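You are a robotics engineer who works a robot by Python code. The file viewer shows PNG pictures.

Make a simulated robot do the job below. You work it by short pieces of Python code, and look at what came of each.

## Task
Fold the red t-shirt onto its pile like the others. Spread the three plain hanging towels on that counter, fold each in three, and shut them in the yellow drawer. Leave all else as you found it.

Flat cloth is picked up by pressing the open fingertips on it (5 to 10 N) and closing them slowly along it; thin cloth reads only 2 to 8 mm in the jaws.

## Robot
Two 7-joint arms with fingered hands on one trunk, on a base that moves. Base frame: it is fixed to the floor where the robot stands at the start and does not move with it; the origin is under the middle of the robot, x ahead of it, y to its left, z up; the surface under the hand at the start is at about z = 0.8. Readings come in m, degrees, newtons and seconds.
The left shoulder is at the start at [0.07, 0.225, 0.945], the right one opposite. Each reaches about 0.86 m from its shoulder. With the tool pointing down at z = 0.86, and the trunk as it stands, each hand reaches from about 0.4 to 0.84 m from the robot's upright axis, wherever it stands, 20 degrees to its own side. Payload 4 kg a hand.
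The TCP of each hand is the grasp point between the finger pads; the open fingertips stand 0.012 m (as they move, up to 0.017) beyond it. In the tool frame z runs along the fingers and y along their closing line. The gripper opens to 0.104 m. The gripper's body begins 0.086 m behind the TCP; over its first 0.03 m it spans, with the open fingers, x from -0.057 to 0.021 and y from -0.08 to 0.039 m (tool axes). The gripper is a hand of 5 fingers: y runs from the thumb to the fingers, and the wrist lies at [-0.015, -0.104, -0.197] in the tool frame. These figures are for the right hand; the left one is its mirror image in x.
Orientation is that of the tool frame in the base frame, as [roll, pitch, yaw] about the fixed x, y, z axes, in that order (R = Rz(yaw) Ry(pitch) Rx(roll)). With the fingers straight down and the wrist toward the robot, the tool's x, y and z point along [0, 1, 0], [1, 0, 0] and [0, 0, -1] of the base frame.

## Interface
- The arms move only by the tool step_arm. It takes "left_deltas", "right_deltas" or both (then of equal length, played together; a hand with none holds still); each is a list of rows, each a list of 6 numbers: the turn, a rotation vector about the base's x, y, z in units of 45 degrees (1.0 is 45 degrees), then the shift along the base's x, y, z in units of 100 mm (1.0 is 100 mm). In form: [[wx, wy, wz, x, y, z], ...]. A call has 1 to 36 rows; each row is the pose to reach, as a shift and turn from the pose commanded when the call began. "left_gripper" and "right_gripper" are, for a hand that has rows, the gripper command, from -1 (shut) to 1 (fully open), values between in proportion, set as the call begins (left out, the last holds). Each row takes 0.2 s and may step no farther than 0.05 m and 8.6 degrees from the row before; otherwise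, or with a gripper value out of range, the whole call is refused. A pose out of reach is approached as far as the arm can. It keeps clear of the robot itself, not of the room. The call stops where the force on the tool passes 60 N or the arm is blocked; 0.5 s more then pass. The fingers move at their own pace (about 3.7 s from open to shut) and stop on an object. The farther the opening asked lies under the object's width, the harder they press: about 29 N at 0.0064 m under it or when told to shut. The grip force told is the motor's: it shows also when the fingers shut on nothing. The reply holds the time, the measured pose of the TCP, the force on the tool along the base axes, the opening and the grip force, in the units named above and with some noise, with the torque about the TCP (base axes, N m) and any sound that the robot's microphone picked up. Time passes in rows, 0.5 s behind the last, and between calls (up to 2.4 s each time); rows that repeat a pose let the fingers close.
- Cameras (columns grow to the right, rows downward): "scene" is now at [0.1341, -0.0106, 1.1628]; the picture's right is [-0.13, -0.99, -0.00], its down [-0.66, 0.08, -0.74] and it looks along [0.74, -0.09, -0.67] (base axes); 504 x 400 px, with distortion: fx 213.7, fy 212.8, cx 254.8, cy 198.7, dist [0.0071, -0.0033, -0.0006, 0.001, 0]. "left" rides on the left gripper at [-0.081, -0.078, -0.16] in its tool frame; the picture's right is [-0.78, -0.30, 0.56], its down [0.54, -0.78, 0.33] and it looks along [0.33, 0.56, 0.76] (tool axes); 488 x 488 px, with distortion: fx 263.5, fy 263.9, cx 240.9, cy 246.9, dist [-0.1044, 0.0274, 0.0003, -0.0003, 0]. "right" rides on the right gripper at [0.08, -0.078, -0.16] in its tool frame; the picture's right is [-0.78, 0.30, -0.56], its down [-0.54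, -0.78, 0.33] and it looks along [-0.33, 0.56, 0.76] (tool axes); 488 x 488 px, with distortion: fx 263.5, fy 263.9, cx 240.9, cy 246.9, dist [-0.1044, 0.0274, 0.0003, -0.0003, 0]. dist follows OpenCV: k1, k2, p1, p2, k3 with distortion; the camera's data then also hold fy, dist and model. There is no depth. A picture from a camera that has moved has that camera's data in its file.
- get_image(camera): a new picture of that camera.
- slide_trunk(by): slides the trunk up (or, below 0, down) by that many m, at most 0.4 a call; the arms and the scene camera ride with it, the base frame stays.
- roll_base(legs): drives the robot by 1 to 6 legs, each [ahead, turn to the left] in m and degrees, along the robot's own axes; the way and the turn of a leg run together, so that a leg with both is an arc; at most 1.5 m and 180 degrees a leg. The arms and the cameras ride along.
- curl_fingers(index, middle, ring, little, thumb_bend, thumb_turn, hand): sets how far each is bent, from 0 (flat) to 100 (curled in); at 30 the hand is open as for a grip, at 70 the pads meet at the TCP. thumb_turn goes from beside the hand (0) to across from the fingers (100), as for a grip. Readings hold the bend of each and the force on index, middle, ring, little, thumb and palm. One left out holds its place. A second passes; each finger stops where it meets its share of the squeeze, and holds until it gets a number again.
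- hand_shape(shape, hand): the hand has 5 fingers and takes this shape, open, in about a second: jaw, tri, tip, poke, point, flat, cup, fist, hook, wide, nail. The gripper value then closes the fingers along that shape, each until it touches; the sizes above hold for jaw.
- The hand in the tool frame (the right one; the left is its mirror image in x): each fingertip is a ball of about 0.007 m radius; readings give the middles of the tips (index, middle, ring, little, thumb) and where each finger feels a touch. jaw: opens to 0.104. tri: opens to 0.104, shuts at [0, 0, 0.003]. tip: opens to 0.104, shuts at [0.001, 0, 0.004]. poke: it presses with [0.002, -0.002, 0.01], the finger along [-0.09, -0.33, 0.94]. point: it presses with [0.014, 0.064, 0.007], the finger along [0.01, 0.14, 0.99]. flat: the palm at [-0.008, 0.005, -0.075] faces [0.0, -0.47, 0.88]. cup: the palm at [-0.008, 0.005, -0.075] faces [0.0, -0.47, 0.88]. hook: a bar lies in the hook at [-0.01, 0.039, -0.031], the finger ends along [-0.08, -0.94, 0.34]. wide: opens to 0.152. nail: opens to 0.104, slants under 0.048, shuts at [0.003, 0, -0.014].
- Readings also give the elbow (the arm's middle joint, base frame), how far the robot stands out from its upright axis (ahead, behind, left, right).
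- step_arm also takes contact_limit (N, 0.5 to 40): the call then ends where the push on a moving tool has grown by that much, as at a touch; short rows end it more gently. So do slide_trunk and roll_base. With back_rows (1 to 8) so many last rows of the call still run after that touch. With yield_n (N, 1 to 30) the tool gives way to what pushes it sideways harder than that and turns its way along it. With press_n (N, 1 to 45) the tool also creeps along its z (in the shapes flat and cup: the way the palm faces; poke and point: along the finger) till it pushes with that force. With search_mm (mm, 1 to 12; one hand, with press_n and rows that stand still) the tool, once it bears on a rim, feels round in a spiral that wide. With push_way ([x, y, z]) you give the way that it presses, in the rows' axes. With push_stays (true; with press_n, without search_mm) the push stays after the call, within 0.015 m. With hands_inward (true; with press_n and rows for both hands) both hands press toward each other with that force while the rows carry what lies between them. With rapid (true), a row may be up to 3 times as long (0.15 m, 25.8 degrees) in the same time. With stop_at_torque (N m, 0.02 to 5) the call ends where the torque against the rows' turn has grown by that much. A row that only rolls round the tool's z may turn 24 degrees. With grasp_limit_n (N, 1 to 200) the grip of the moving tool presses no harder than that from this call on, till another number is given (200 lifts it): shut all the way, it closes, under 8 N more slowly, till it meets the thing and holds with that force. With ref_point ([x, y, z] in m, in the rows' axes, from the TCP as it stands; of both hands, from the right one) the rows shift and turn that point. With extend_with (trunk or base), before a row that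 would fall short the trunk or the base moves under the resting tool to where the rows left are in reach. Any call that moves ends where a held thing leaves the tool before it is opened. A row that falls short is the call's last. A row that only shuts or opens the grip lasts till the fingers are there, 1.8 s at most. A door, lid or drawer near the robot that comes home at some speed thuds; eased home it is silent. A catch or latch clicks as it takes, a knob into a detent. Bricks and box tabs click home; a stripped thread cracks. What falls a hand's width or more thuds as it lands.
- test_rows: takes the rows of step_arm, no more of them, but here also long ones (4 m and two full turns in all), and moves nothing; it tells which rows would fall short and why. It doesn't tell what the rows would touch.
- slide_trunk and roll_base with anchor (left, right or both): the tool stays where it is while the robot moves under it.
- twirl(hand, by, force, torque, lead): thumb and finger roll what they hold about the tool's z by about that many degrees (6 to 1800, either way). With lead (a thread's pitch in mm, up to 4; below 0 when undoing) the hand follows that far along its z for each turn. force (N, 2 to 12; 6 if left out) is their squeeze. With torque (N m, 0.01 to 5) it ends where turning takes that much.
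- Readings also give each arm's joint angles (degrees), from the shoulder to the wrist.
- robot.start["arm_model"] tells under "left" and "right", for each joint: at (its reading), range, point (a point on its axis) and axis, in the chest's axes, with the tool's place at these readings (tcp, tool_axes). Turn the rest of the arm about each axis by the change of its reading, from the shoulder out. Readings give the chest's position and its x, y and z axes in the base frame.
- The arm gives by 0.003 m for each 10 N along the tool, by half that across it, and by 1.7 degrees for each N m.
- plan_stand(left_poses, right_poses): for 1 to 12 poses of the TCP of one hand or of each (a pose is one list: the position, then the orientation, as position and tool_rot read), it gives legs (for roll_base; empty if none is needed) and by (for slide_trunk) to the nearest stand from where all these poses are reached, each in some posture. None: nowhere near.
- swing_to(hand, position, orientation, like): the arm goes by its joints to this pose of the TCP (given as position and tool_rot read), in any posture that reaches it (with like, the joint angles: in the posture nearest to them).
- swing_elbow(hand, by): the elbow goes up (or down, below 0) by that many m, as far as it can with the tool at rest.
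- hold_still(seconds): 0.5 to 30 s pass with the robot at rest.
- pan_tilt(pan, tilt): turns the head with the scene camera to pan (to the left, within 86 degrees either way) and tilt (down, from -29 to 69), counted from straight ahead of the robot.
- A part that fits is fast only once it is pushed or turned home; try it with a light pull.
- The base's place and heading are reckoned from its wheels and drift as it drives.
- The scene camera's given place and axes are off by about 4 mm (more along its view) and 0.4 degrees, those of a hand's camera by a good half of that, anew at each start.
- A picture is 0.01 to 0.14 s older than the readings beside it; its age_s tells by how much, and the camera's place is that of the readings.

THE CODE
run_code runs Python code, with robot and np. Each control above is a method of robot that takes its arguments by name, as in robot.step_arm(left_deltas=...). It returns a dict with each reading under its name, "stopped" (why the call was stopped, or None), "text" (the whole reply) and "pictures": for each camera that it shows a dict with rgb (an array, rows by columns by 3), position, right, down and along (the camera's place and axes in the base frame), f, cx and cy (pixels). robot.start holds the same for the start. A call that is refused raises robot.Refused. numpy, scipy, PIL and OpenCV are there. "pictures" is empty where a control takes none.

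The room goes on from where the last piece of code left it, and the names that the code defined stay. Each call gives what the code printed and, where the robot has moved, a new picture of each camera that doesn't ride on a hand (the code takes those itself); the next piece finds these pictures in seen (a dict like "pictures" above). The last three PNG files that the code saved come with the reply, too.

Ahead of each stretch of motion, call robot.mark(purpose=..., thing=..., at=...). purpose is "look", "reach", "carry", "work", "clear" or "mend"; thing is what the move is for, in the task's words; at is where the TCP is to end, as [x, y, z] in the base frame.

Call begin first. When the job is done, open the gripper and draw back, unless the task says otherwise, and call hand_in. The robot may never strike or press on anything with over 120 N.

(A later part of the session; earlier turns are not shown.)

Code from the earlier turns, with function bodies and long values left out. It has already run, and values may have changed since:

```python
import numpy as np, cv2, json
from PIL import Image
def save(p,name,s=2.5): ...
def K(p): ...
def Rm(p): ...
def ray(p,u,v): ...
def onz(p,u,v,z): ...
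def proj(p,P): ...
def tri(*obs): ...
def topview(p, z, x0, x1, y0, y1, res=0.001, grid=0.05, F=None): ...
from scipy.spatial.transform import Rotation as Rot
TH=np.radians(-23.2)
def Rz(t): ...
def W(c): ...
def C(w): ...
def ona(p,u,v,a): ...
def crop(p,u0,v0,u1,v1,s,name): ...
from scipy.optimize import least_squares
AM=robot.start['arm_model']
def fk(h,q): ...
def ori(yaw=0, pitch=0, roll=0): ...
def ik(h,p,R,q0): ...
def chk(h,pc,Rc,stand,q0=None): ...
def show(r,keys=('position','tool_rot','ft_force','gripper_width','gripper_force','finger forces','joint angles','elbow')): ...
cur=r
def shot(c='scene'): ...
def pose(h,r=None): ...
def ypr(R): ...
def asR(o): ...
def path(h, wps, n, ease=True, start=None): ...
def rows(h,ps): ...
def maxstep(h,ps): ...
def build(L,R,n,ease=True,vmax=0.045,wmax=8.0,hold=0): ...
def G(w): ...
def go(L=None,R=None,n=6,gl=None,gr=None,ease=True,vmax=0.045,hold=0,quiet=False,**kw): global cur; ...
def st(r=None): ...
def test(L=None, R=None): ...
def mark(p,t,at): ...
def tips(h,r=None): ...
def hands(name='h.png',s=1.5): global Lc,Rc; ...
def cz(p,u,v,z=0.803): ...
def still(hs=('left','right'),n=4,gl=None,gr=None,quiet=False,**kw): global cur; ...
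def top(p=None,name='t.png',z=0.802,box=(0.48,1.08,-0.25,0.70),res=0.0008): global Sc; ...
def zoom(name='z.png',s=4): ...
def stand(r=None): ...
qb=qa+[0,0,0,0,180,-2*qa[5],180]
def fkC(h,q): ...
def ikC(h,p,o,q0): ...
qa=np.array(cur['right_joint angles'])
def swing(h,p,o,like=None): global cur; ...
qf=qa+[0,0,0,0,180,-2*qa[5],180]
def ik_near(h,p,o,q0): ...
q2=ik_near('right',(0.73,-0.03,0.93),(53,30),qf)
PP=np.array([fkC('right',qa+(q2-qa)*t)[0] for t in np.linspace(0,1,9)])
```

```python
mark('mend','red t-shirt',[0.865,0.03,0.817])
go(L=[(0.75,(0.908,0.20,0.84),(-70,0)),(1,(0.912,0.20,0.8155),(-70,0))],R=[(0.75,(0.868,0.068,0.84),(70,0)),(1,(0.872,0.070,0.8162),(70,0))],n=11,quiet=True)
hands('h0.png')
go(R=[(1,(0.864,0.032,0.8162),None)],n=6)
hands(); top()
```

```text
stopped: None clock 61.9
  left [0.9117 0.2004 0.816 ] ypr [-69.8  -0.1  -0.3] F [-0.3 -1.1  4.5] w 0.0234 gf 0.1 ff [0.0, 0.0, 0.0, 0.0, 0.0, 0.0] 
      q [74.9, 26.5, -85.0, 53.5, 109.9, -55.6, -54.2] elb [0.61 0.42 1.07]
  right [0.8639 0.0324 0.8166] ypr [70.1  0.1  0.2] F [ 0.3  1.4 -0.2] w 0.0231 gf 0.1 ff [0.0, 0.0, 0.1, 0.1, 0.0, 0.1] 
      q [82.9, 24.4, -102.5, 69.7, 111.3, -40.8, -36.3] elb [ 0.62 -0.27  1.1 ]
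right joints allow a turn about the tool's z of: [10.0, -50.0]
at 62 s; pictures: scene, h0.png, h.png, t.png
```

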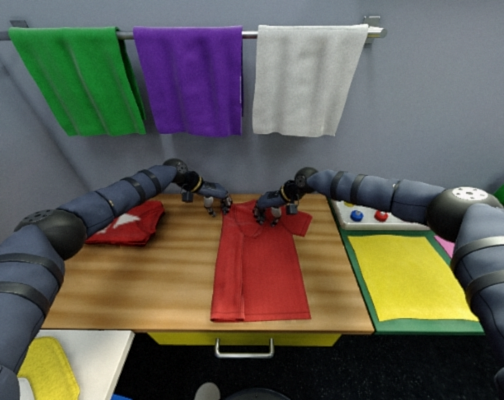

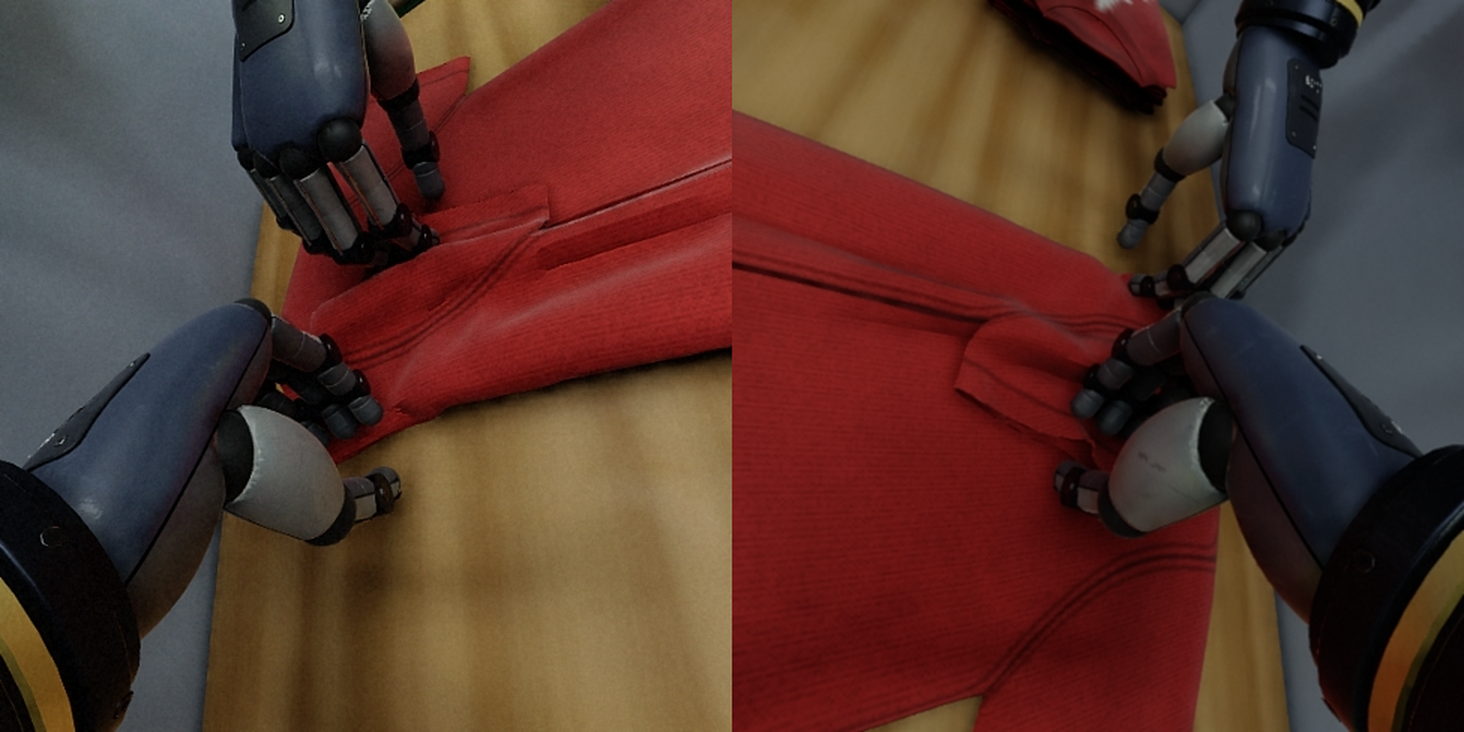

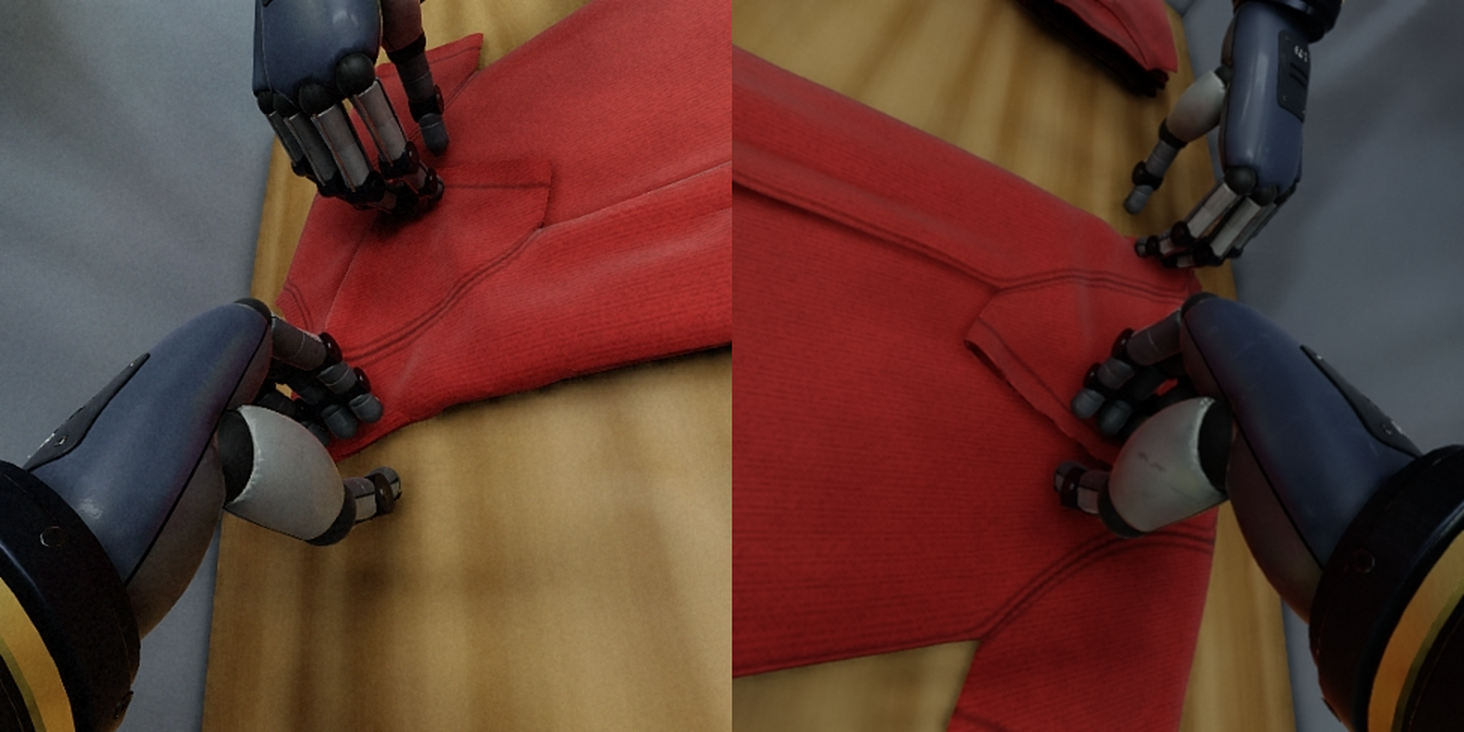

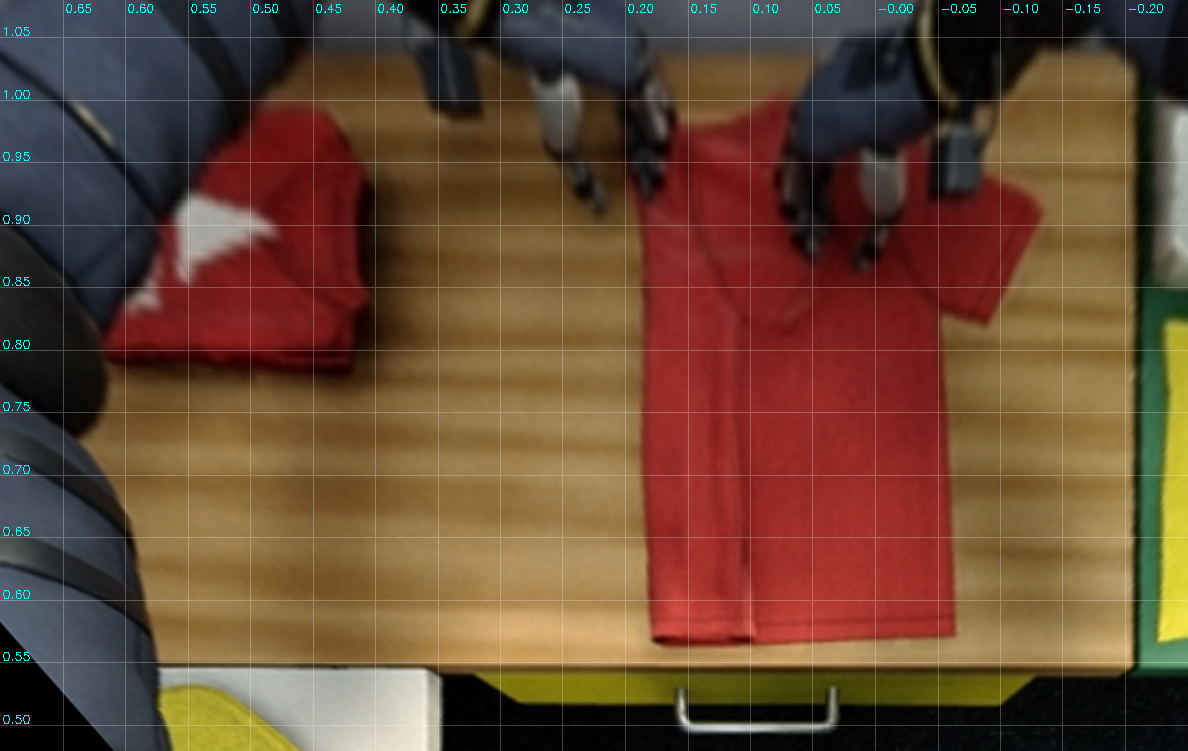

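```python
mark('reach','red t-shirt',[0.905,-0.11,0.835])
go(L=[(0.15,(0.908,0.20,0.845),None),(0.6,(0.72,0.09,0.88),(-75,0)),(1,(0.592,-0.042,0.835),(-85,0))],R=[(0.25,(0.865,0.03,0.848),None),(0.8,(0.903,-0.108,0.845),(80,0)),(1,(0.905,-0.11,0.835),(80,0))],n=14)
hands(); zoom()
a=topview(Lc,0.803,0.53,0.73,-0.12,0.08,F=W,res=0.0003,grid=0.02); b=topview(Rc,0.803,0.79,0.99,-0.18,0.02,F=W,res=0.0003,grid=0.02)
Image.fromarray(np.hstack([a[:660,:660],b[:660,:660]])).save('t2.png'); print(tips('left'),tips('right'))
```

```text
stopped: None clock 66.0
  left [ 0.5921 -0.0419  0.8342] ypr [-84.7  -0.3   0.1] F [-0.  -0.4  1.4] w 0.0228 gf 0.0 ff [0.1, 0.0, 0.0, 0.0, 0.0, 0.0] 
      q [78.6, 16.0, -100.2, 114.3, 61.8, -47.6, 20.9] elb [0.63 0.37 1.08]
  right [ 0.9051 -0.111   0.8346] ypr [80.2  0.1  0.1] F [ 0.9  1.  -0.7] w 0.0231 gf 0.0 ff [0.0, 0.1, 0.0, 0.0, 0.1, 0.0] 
      q [80.1, 29.9, -92.6, 49.2, 124.3, -63.4, -72.4] elb [ 0.61 -0.3   1.09]
left joints allow a turn about the tool's z of: [160.0, -140.0]
right joints allow a turn about the tool's z of: [40.0, -20.0]
[[ 0.5875 -0.0595  0.8302]
 [ 0.6043 -0.059   0.83  ]
 [ 0.6207 -0.0576  0.8347]
 [ 0.6367 -0.0577  0.8466]
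 [ 0.5911 -0.0236  0.8317]] [[ 0.9018 -0.0924  0.8307]
 [ 0.9196 -0.0949  0.8308]
 [ 0.936  -0.0969  0.8336]
 [ 0.9496 -0.0978  0.8474]
 [ 0.9017 -0.1299  0.8315]]
at 66 s; pictures: scene, h.png, z.png, t2.png
```

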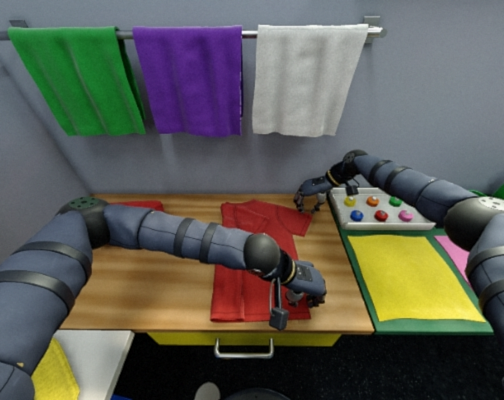

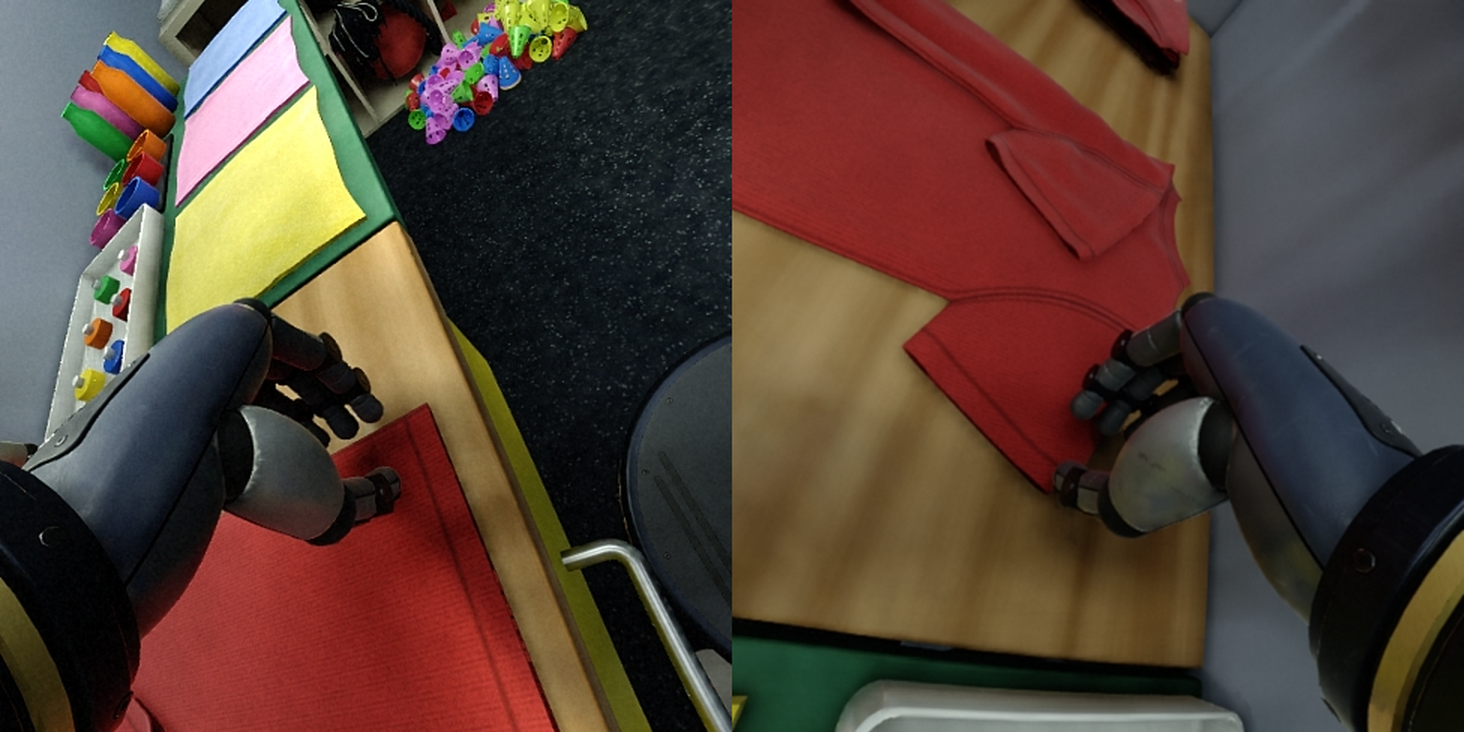

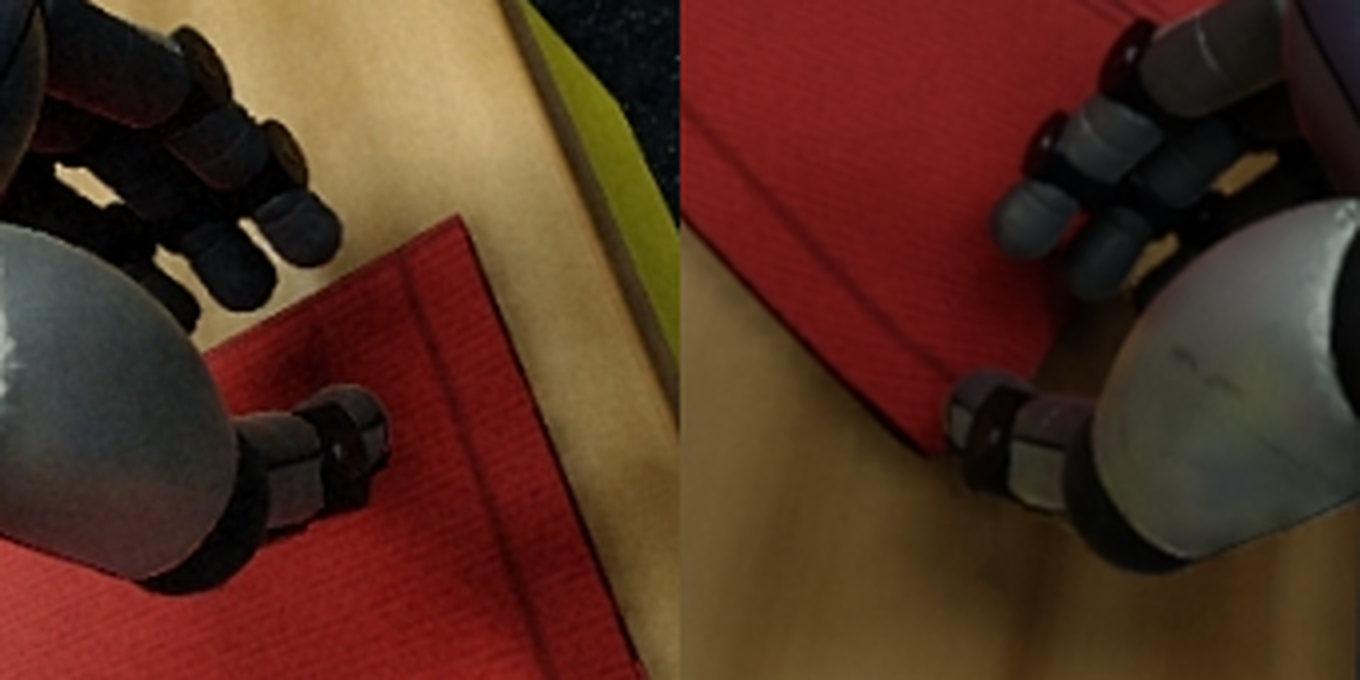

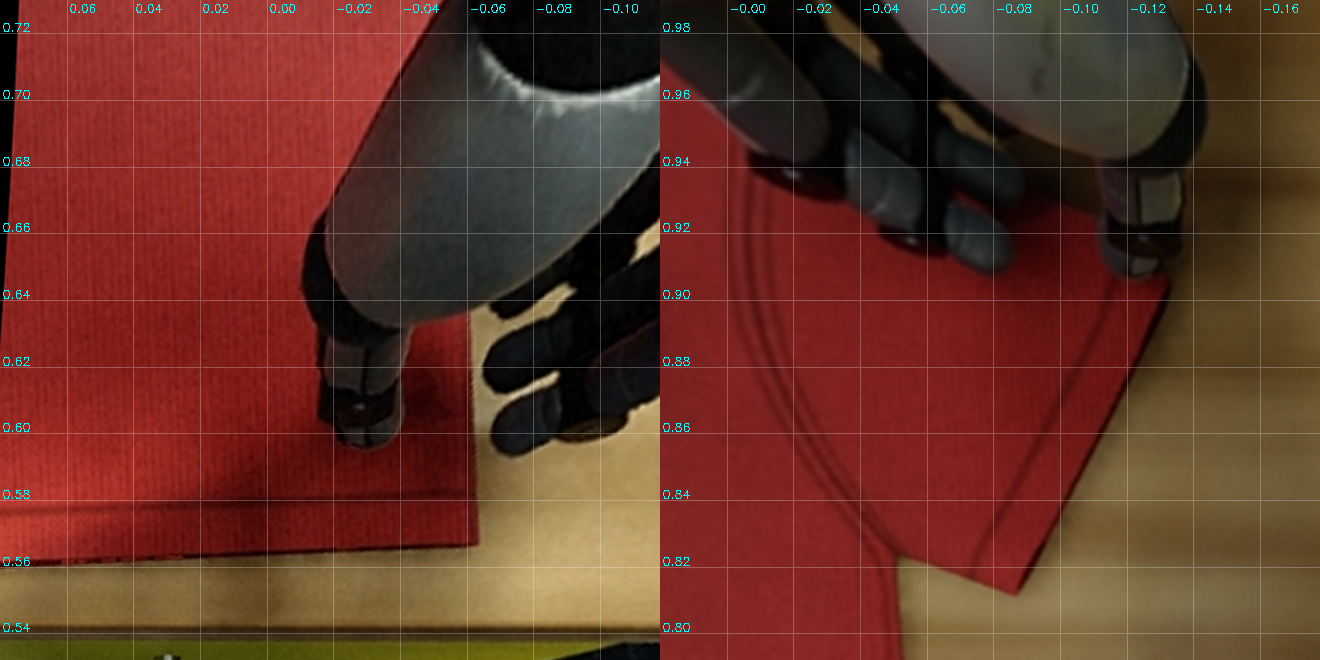

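```python
go(L=[(1,(0.584,-0.0435,0.8122),(-87,0))],R=[(1,(0.900,-0.1075,0.8122),(80,0))],n=4)
still(n=7,gl=0,gr=0,press_n=7)
hands(); zoom()
```

```text
stopped: None clock 67.3
  left [ 0.584  -0.0433  0.8131] ypr [-87.3   0.2   0.1] F [ 1.2 -0.9  5.6] w 0.0228 gf 0.0 ff [0.0, 0.0, 0.0, 0.0, 0.0, 0.1] 
      q [76.2, 15.7, -102.0, 113.1, 60.3, -45.2, 18.0] elb [0.63 0.37 1.06]
  right [ 0.9005 -0.1069  0.8135] ypr [79.6 -0.4  0. ] F [ 1.1 -1.5  1.3] w 0.0234 gf 0.0 ff [0.1, 0.0, 0.0, 0.0, 0.0, 0.1] 
      q [78.0, 29.7, -92.6, 49.9, 123.1, -61.0, -72.0] elb [ 0.61 -0.3   1.08]
left joints allow a turn about the tool's z of: [150.0, -150.0]
right joints allow a turn about the tool's z of: [40.0, -20.0]
stopped: None clock 70.2
  left [ 0.5834 -0.0435  0.8137] ypr [-87.3   0.2   0.1] F [ 0.9 -0.5  6.6] w 0.0 gf 29.3 ff [0.0, 0.0, 0.0, 0.1, 0.0, 0.0] 
      q [76.2, 15.7, -102.0, 113.1, 60.4, -45.2, 18.0] elb [0.63 0.37 1.06]
  right [ 0.9008 -0.1065  0.8135] ypr [79.6 -0.3 -0.2] F [ 1.9 -1.1  7.2] w 0.0 gf 29.0 ff [0.1, 0.0, 0.0, 0.0, 0.0, 0.1] 
      q [77.9, 29.6, -92.4, 49.8, 122.9, -60.8, -72.1] elb [ 0.61 -0.3   1.08]
left joints allow a turn about the tool's z of: [150.0, -150.0]
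right joints allow a turn about the tool's z of: [40.0, -20.0]
at 70 s; pictures: scene, h.png, z.png
```

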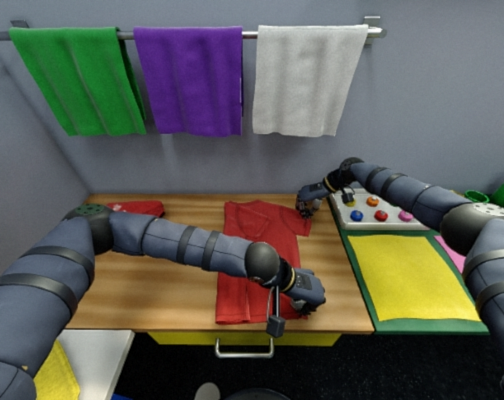

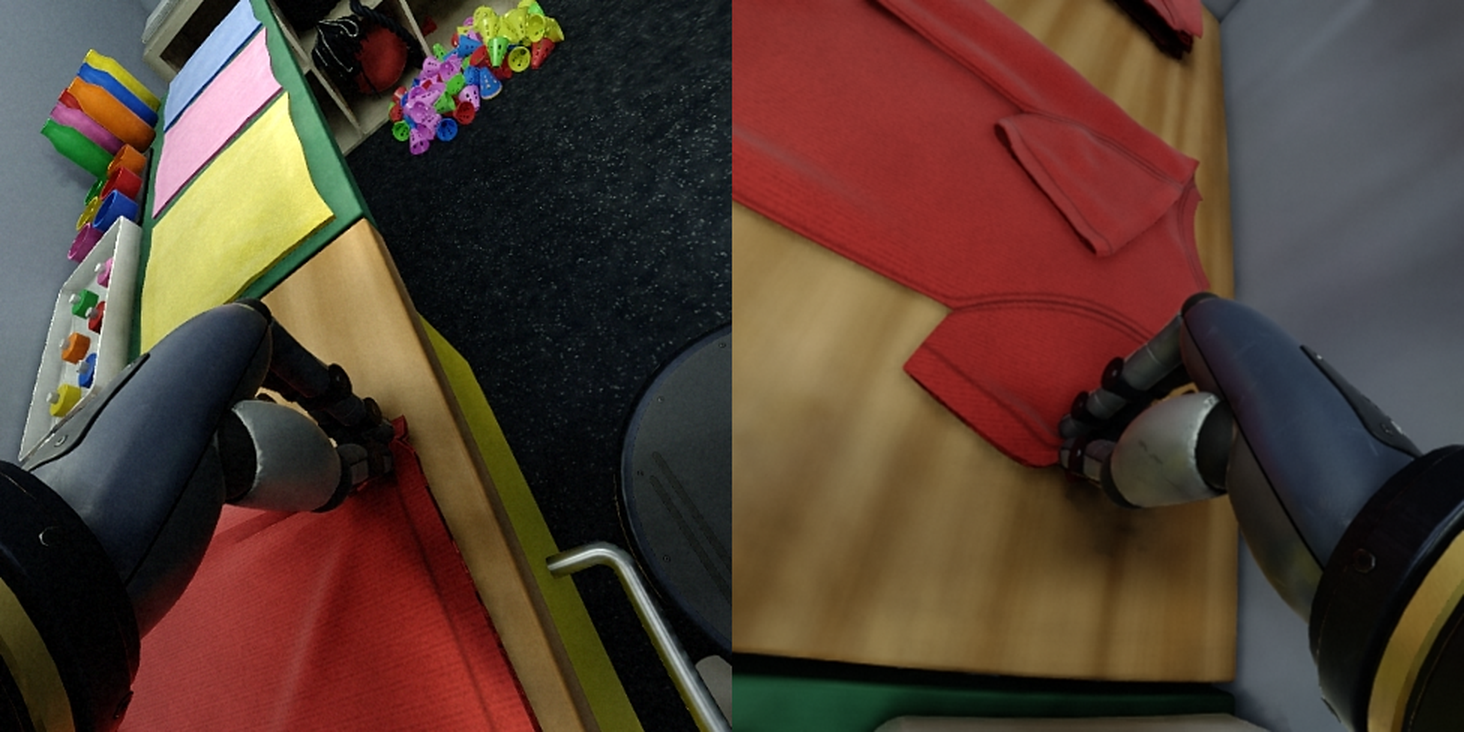

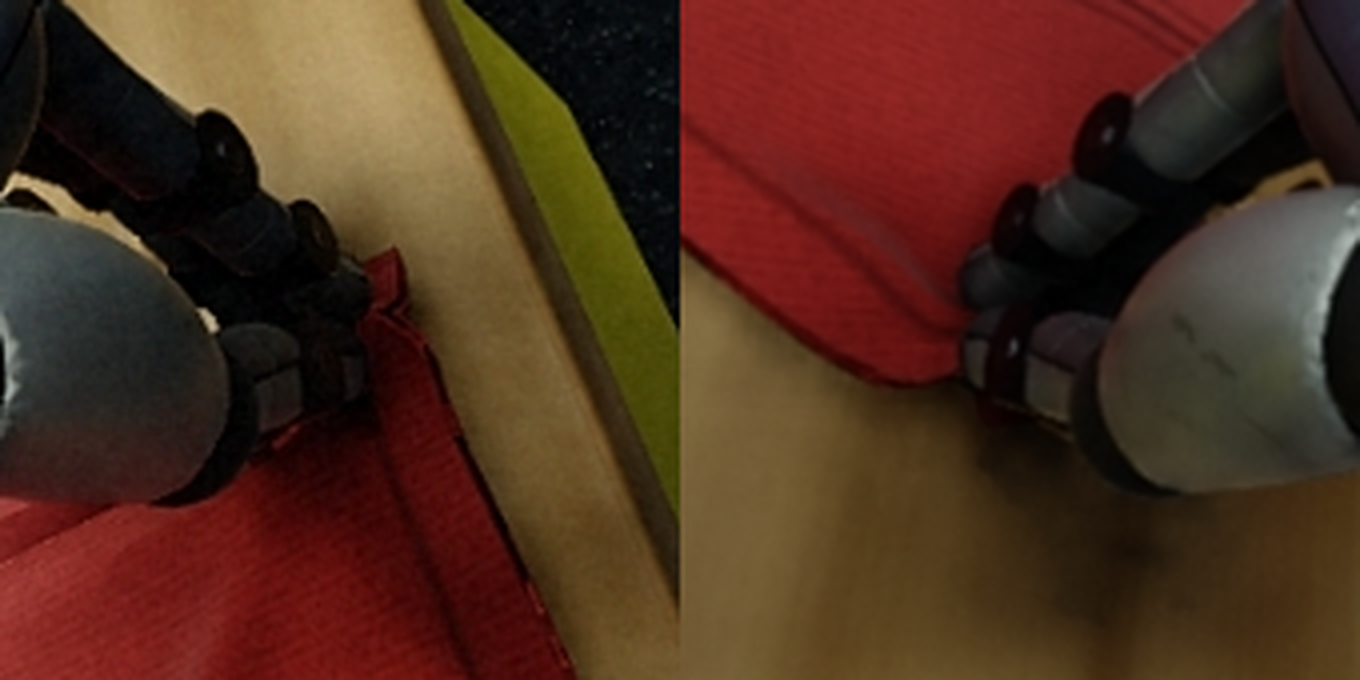

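```python
top(); 
mark('work','red t-shirt',[0.905,0.11,0.83])
go(L=[(1,(0.584,-0.037,0.836),(-87,10))],R=[(1,(0.901,-0.092,0.856),(81,0))],n=4)
hands(); zoom()
```

```text
stopped: None clock 71.7
  left [ 0.5846 -0.0371  0.8345] ypr [-86.9   9.8   0.2] F [1.4 0.1 1.4] w 0.0 gf 28.9 ff [0.1, 0.0, 0.0, 0.0, 0.0, 0.1] 
      q [73.4, 23.1, -99.5, 118.3, 56.0, -37.9, 17.4] elb [0.61 0.41 1.05]
  right [ 0.9    -0.0924  0.8519] ypr [81.  -0.1 -0.1] F [-0.5 -0.3 -1.4] w 0.0 gf 28.8 ff [0.0, 0.0, 0.0, 0.0, 0.0, 0.0] 
      q [81.2, 30.1, -91.3, 53.5, 121.6, -63.3, -68.2] elb [ 0.61 -0.3   1.1 ]
left joints allow a turn about the tool's z of: [10.0, -90.0]
right joints allow a turn about the tool's z of: [40.0, -20.0]
at 72 s; pictures: scene, t.png, h.png, z.png
```

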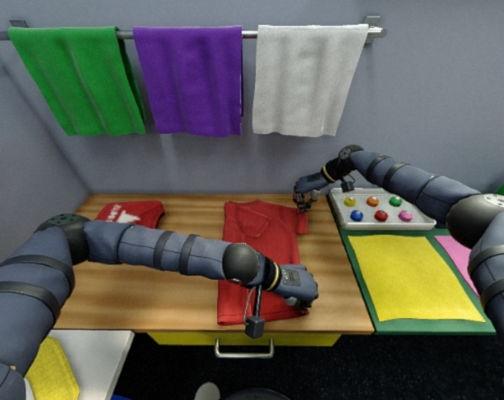

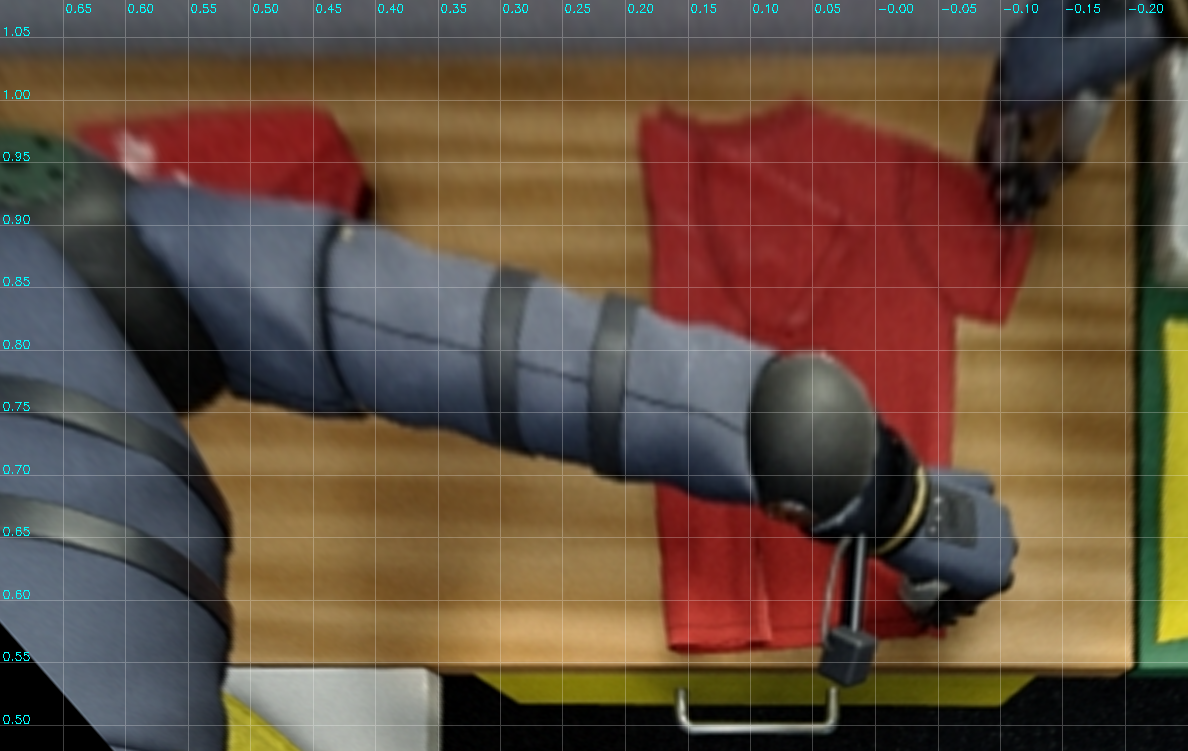

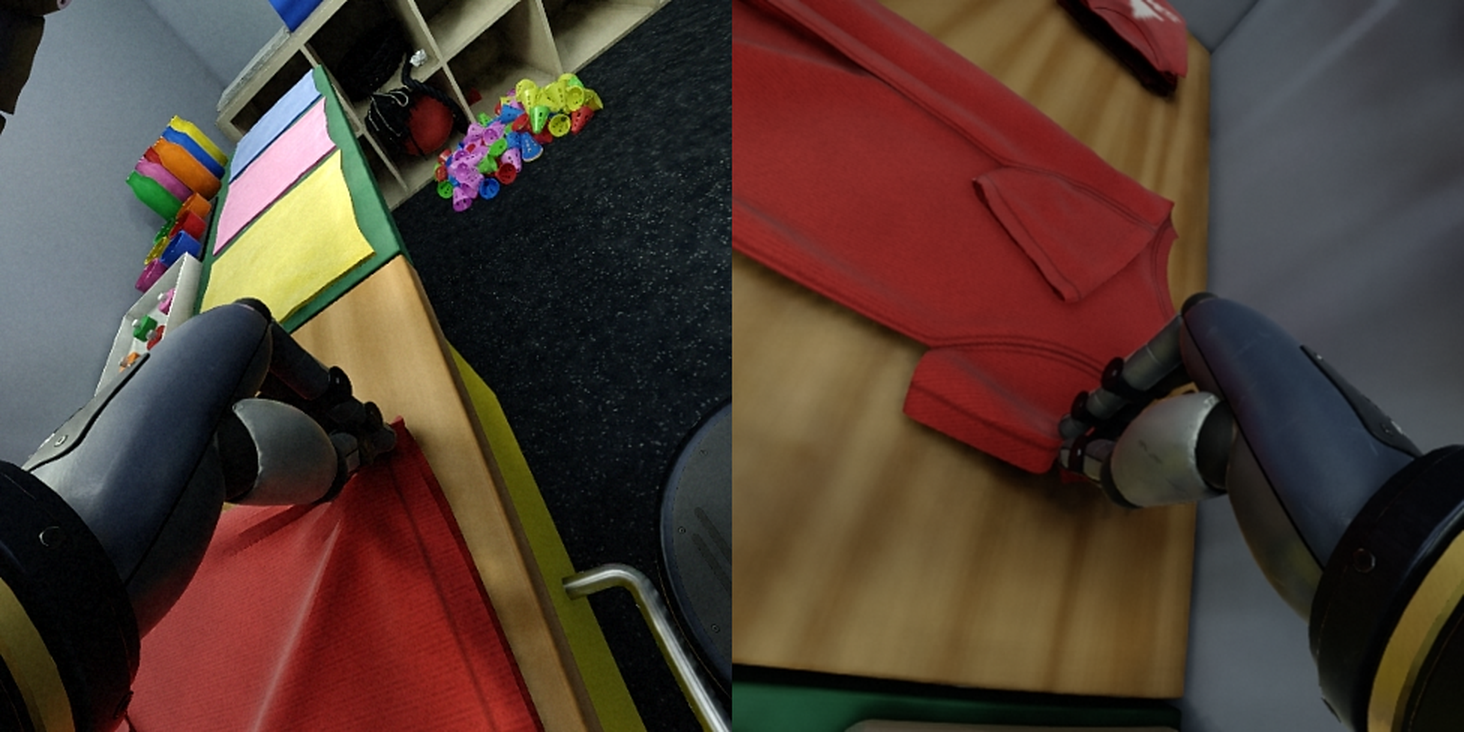

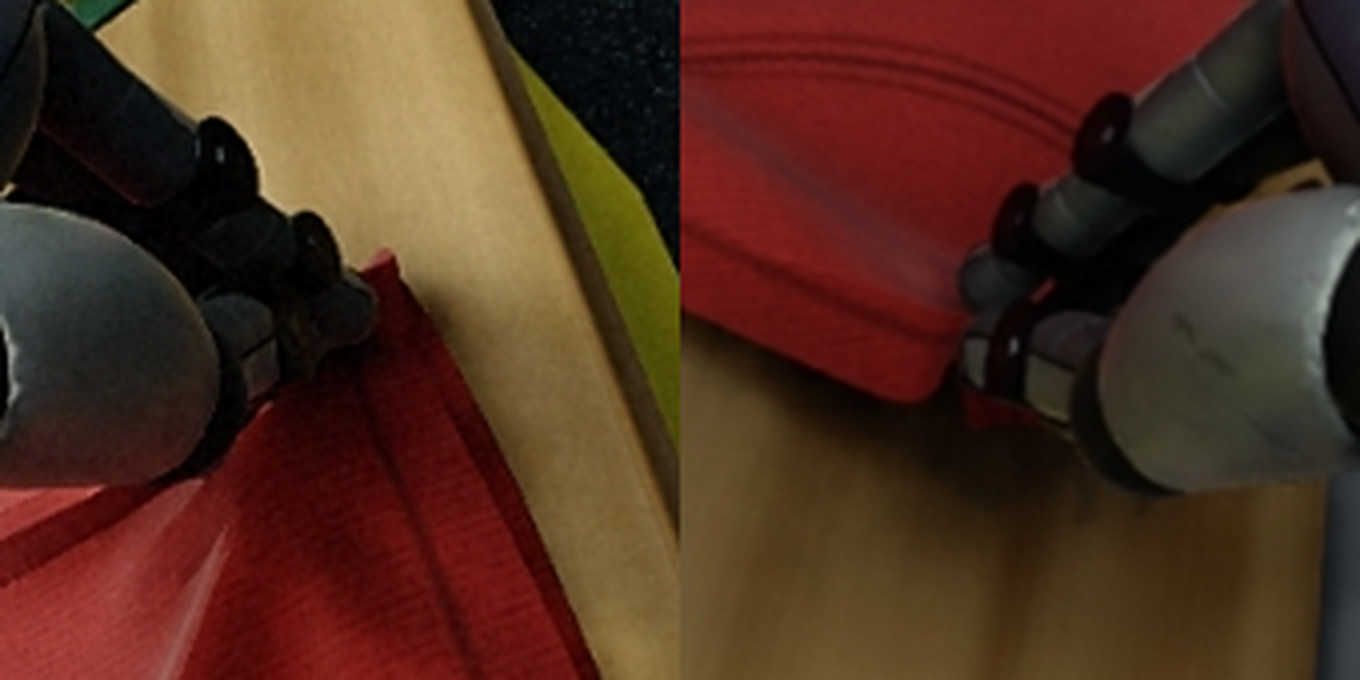

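```python
print(cur['left_fingertips'],cur['left_bend'])
go(L=[(0.5,(0.584,-0.015,0.846),(-87,28)),(1,(0.583,0.014,0.828),(-87,42))],
   R=[(0.2,(0.899,-0.06,0.872),(76,0)),(0.5,(0.897,0.005,0.878),(75,-8)),(0.8,(0.896,0.075,0.856),(80,-18)),(1,(0.895,0.102,0.831),(85,-22))],n=12)
hands(); top()
```

```text
[[-0.0071, 0.0009, 0.0039], [0.0117, 0.0053, 0.0047], [0.0272, 0.0011, -0.0003], [0.0431, 0.0018, -0.0121], [0.0021, 0.001, 0.0008]] [70.0, 70.0, 72.0, 71.0, 70.0, 100.0]
stopped: None clock 77.8
  left [0.5827 0.015  0.8273] ypr [-86.9  41.8  -0.4] F [ 1.5 -2.1  2.7] w 0.0 gf 29.4 ff [0.1, 0.0, 0.1, 0.0, 0.1, 0.1] 
      q [67.4, 41.9, -112.8, 116.9, 50.4, 12.5, 4.7] elb [0.55 0.5  1.04]
  right [0.8942 0.1028 0.8304] ypr [ 85.  -21.9   0.2] F [-0.1  0.9 -2. ] w 0.0 gf 29.1 ff [0.1, 0.0, 0.0, 0.0, 0.1, 0.1] 
      q [82.0, -18.8, -111.8, 5.3, 122.3, -73.8, -64.0] elb [ 0.62 -0.03  1.1 ]
left joints allow a turn about the tool's z of: [160.0, -10.0]
right joints allow a turn about the tool's z of: [0.0, 0.0]
at 79 s; pictures: scene, h.png, t.png
```

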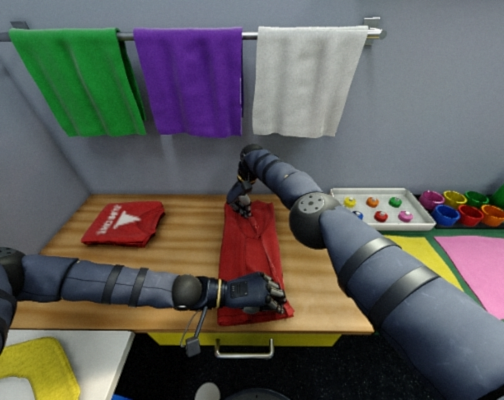

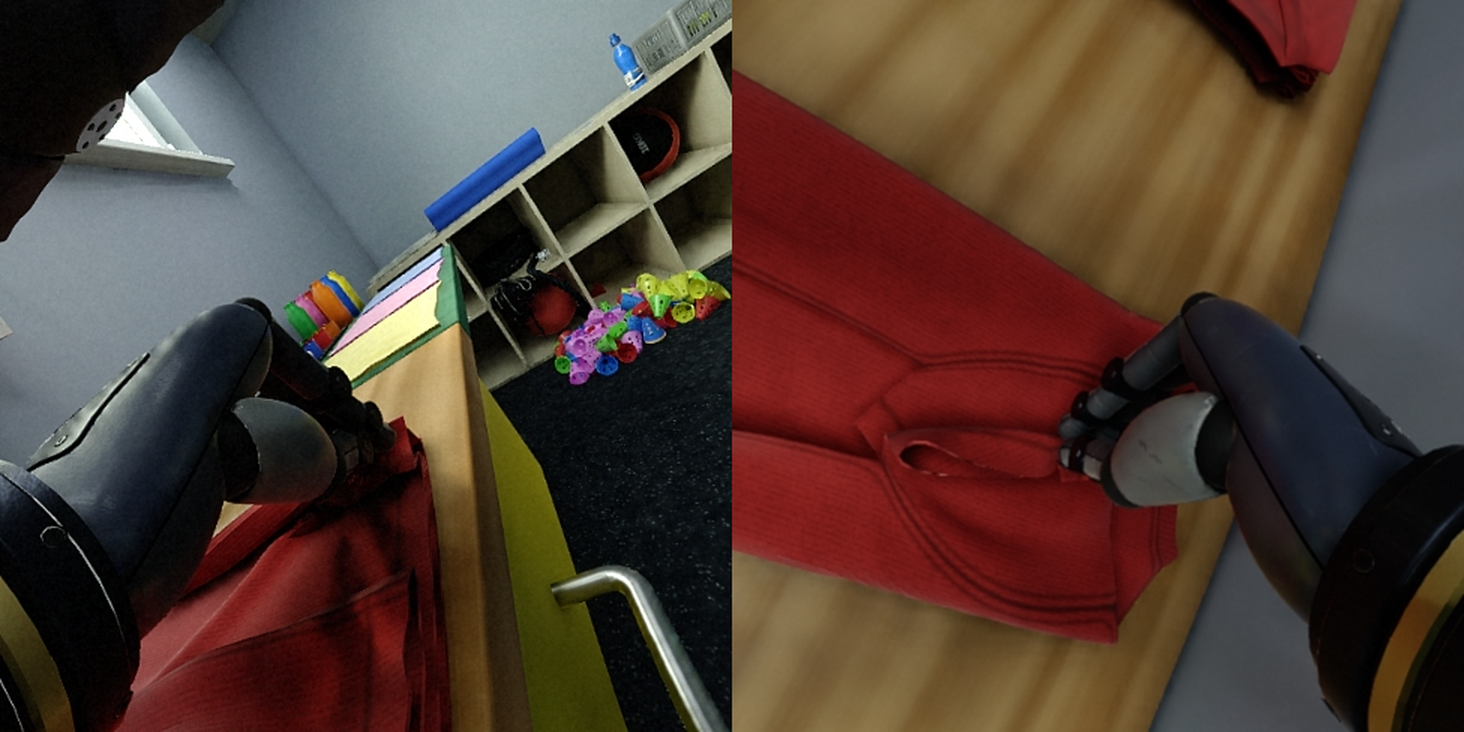

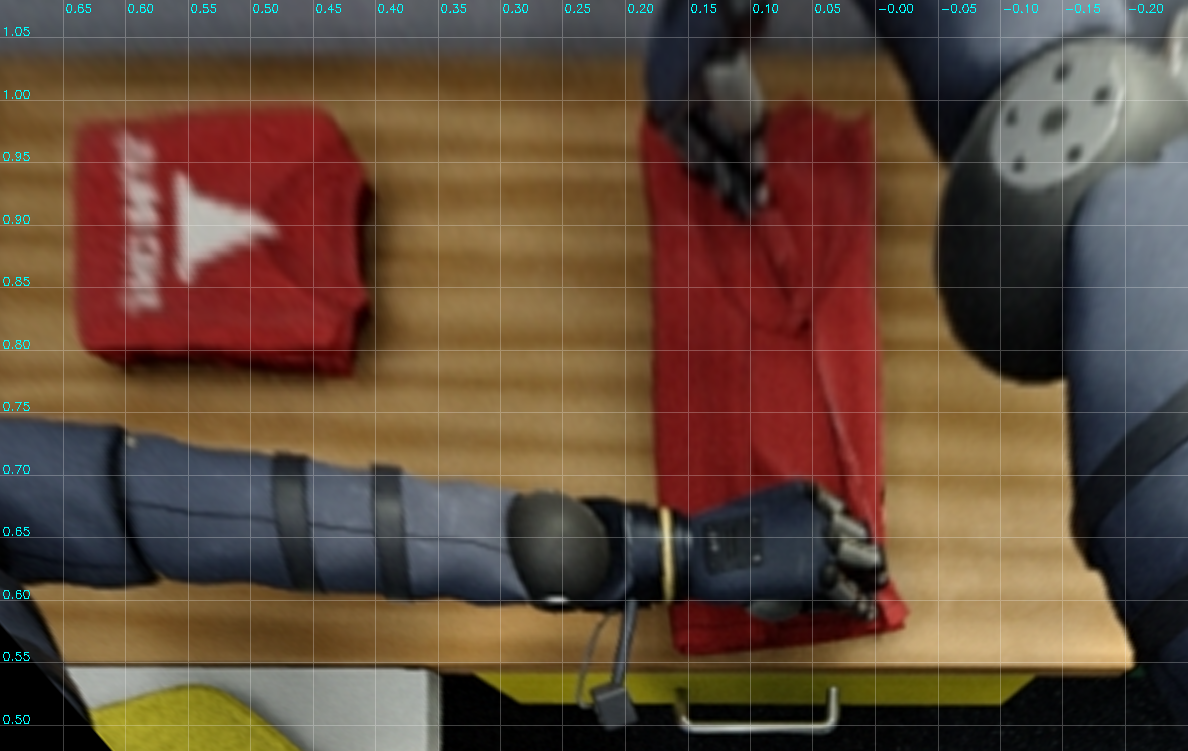

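```python
im=Lc['rgb'][240:488,80:340].astype(float); im=(255*(im/255)**0.6).astype(np.uint8); save(im,'c1.png',4.5)
crop(Sc,205,255,305,335,11,'c2.png')
```

```text
at 79 s; pictures: c1.png, c2.png
```

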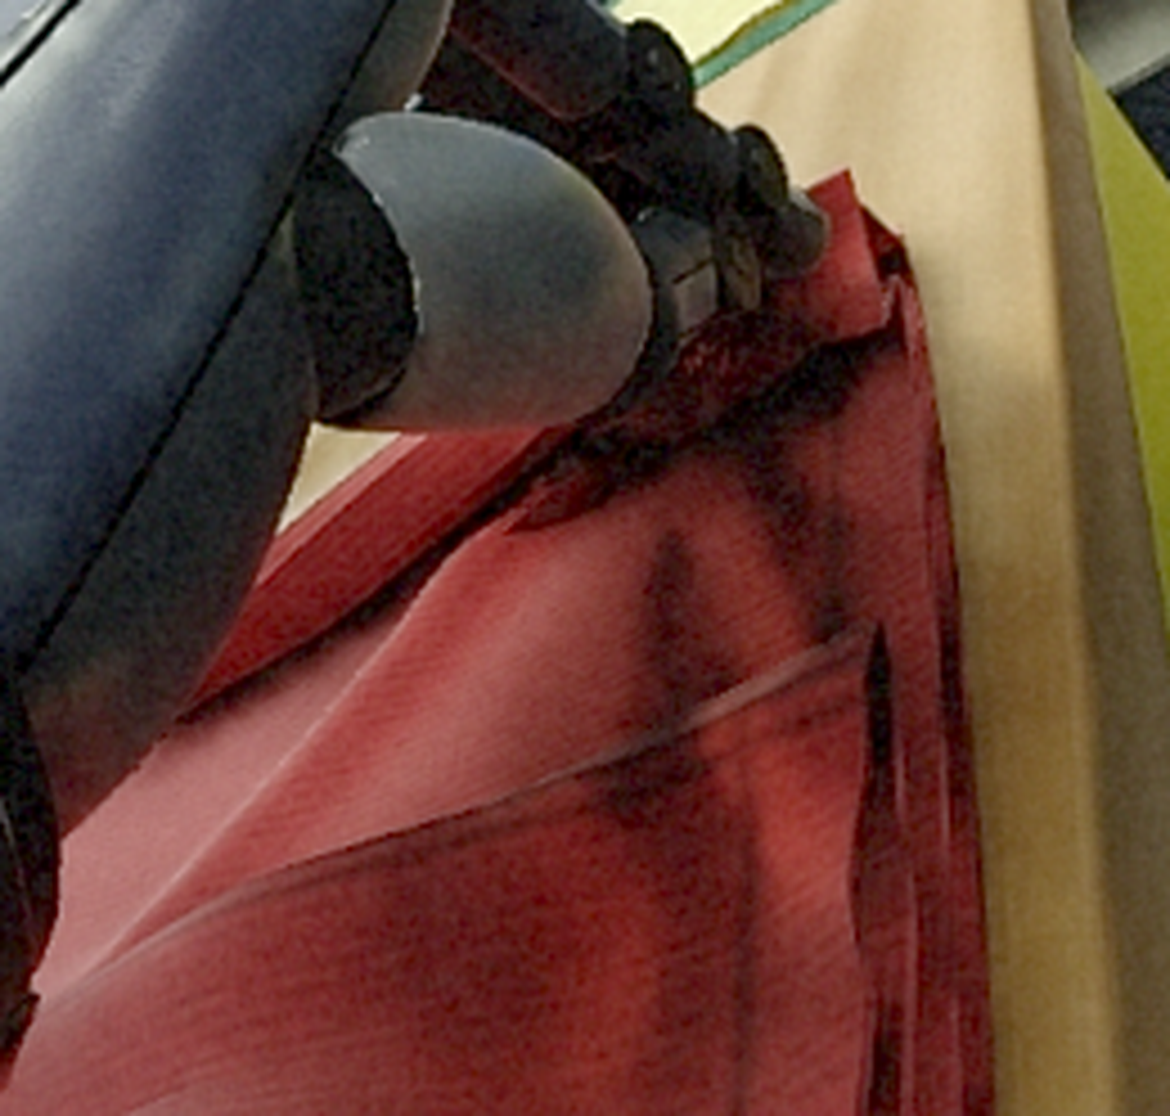

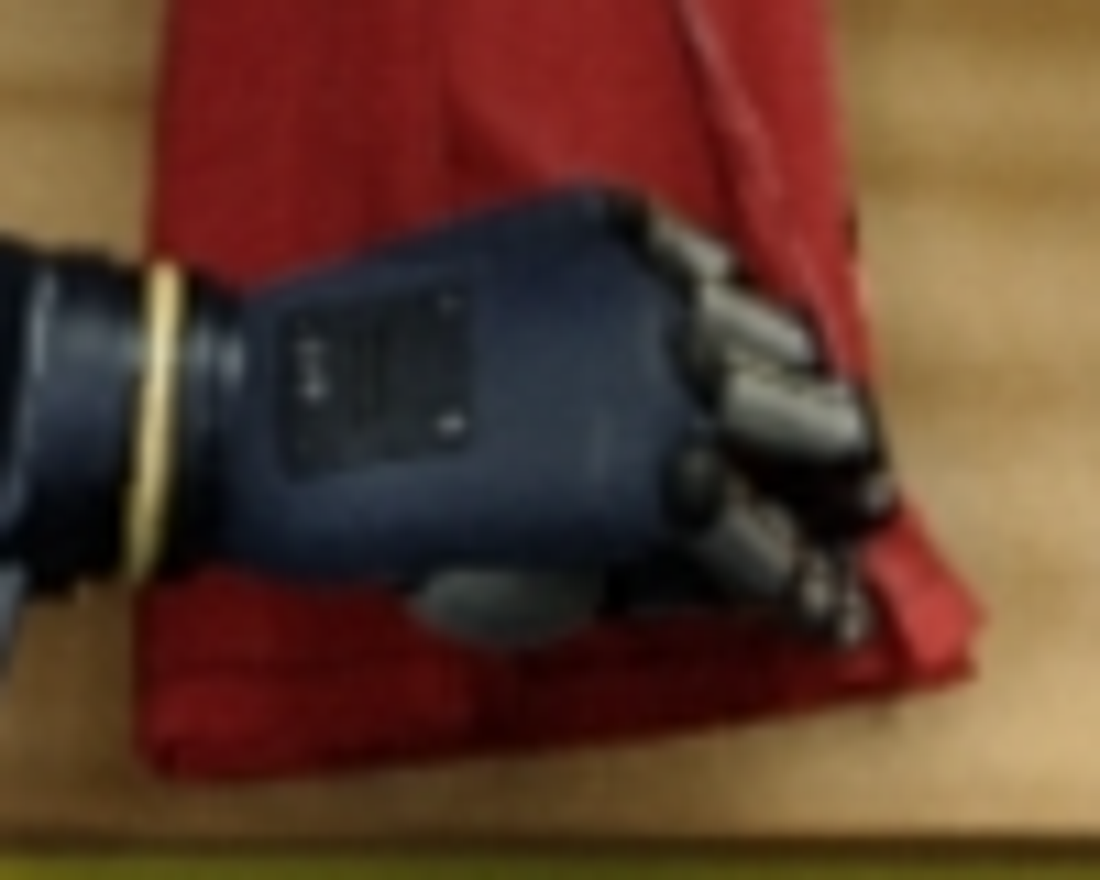

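```python
go(L=[(1,(0.582,0.036,0.842),(-87,54))],R=[(1,(0.894,0.104,0.836),(84,-18))],n=4,quiet=True)
mark('clear','red t-shirt',[0.89,0.125,0.84])
go(L=[(1,(0.582,0.040,0.845),(-87,54))],R=[(1,(0.893,0.108,0.837),(83,-12))],n=5,gl=0.024,gr=0.024)
hands(); top()
```

```text
stopped: None clock 81.9
  left [0.5822 0.0396 0.8449] ypr [-87.2  54.3  -0.1] F [ 2.1 -2.1  2.9] w 0.0224 gf 0.0 ff [0.1, 0.0, 0.1, 0.0, 0.0, 0.1] 
      q [66.4, 45.2, -117.5, 112.9, 43.8, 32.3, 7.5] elb [0.54 0.52 1.04]
  right [0.8931 0.1079 0.8366] ypr [ 83.2 -12.3   0.2] F [ 1.2 -1.  -1.3] w 0.0254 gf 0.0 ff [0.1, 0.0, 0.0, 0.0, 0.1, 0.0] 
      q [82.3, -3.0, -96.8, 32.6, 111.3, -64.2, -53.3] elb [ 0.64 -0.12  1.1 ]
left joints allow a turn about the tool's z of: [160.0, -30.0]
right joints allow a turn about the tool's z of: [120.0, 0.0]
at 82 s; pictures: scene, h.png, t.png
```

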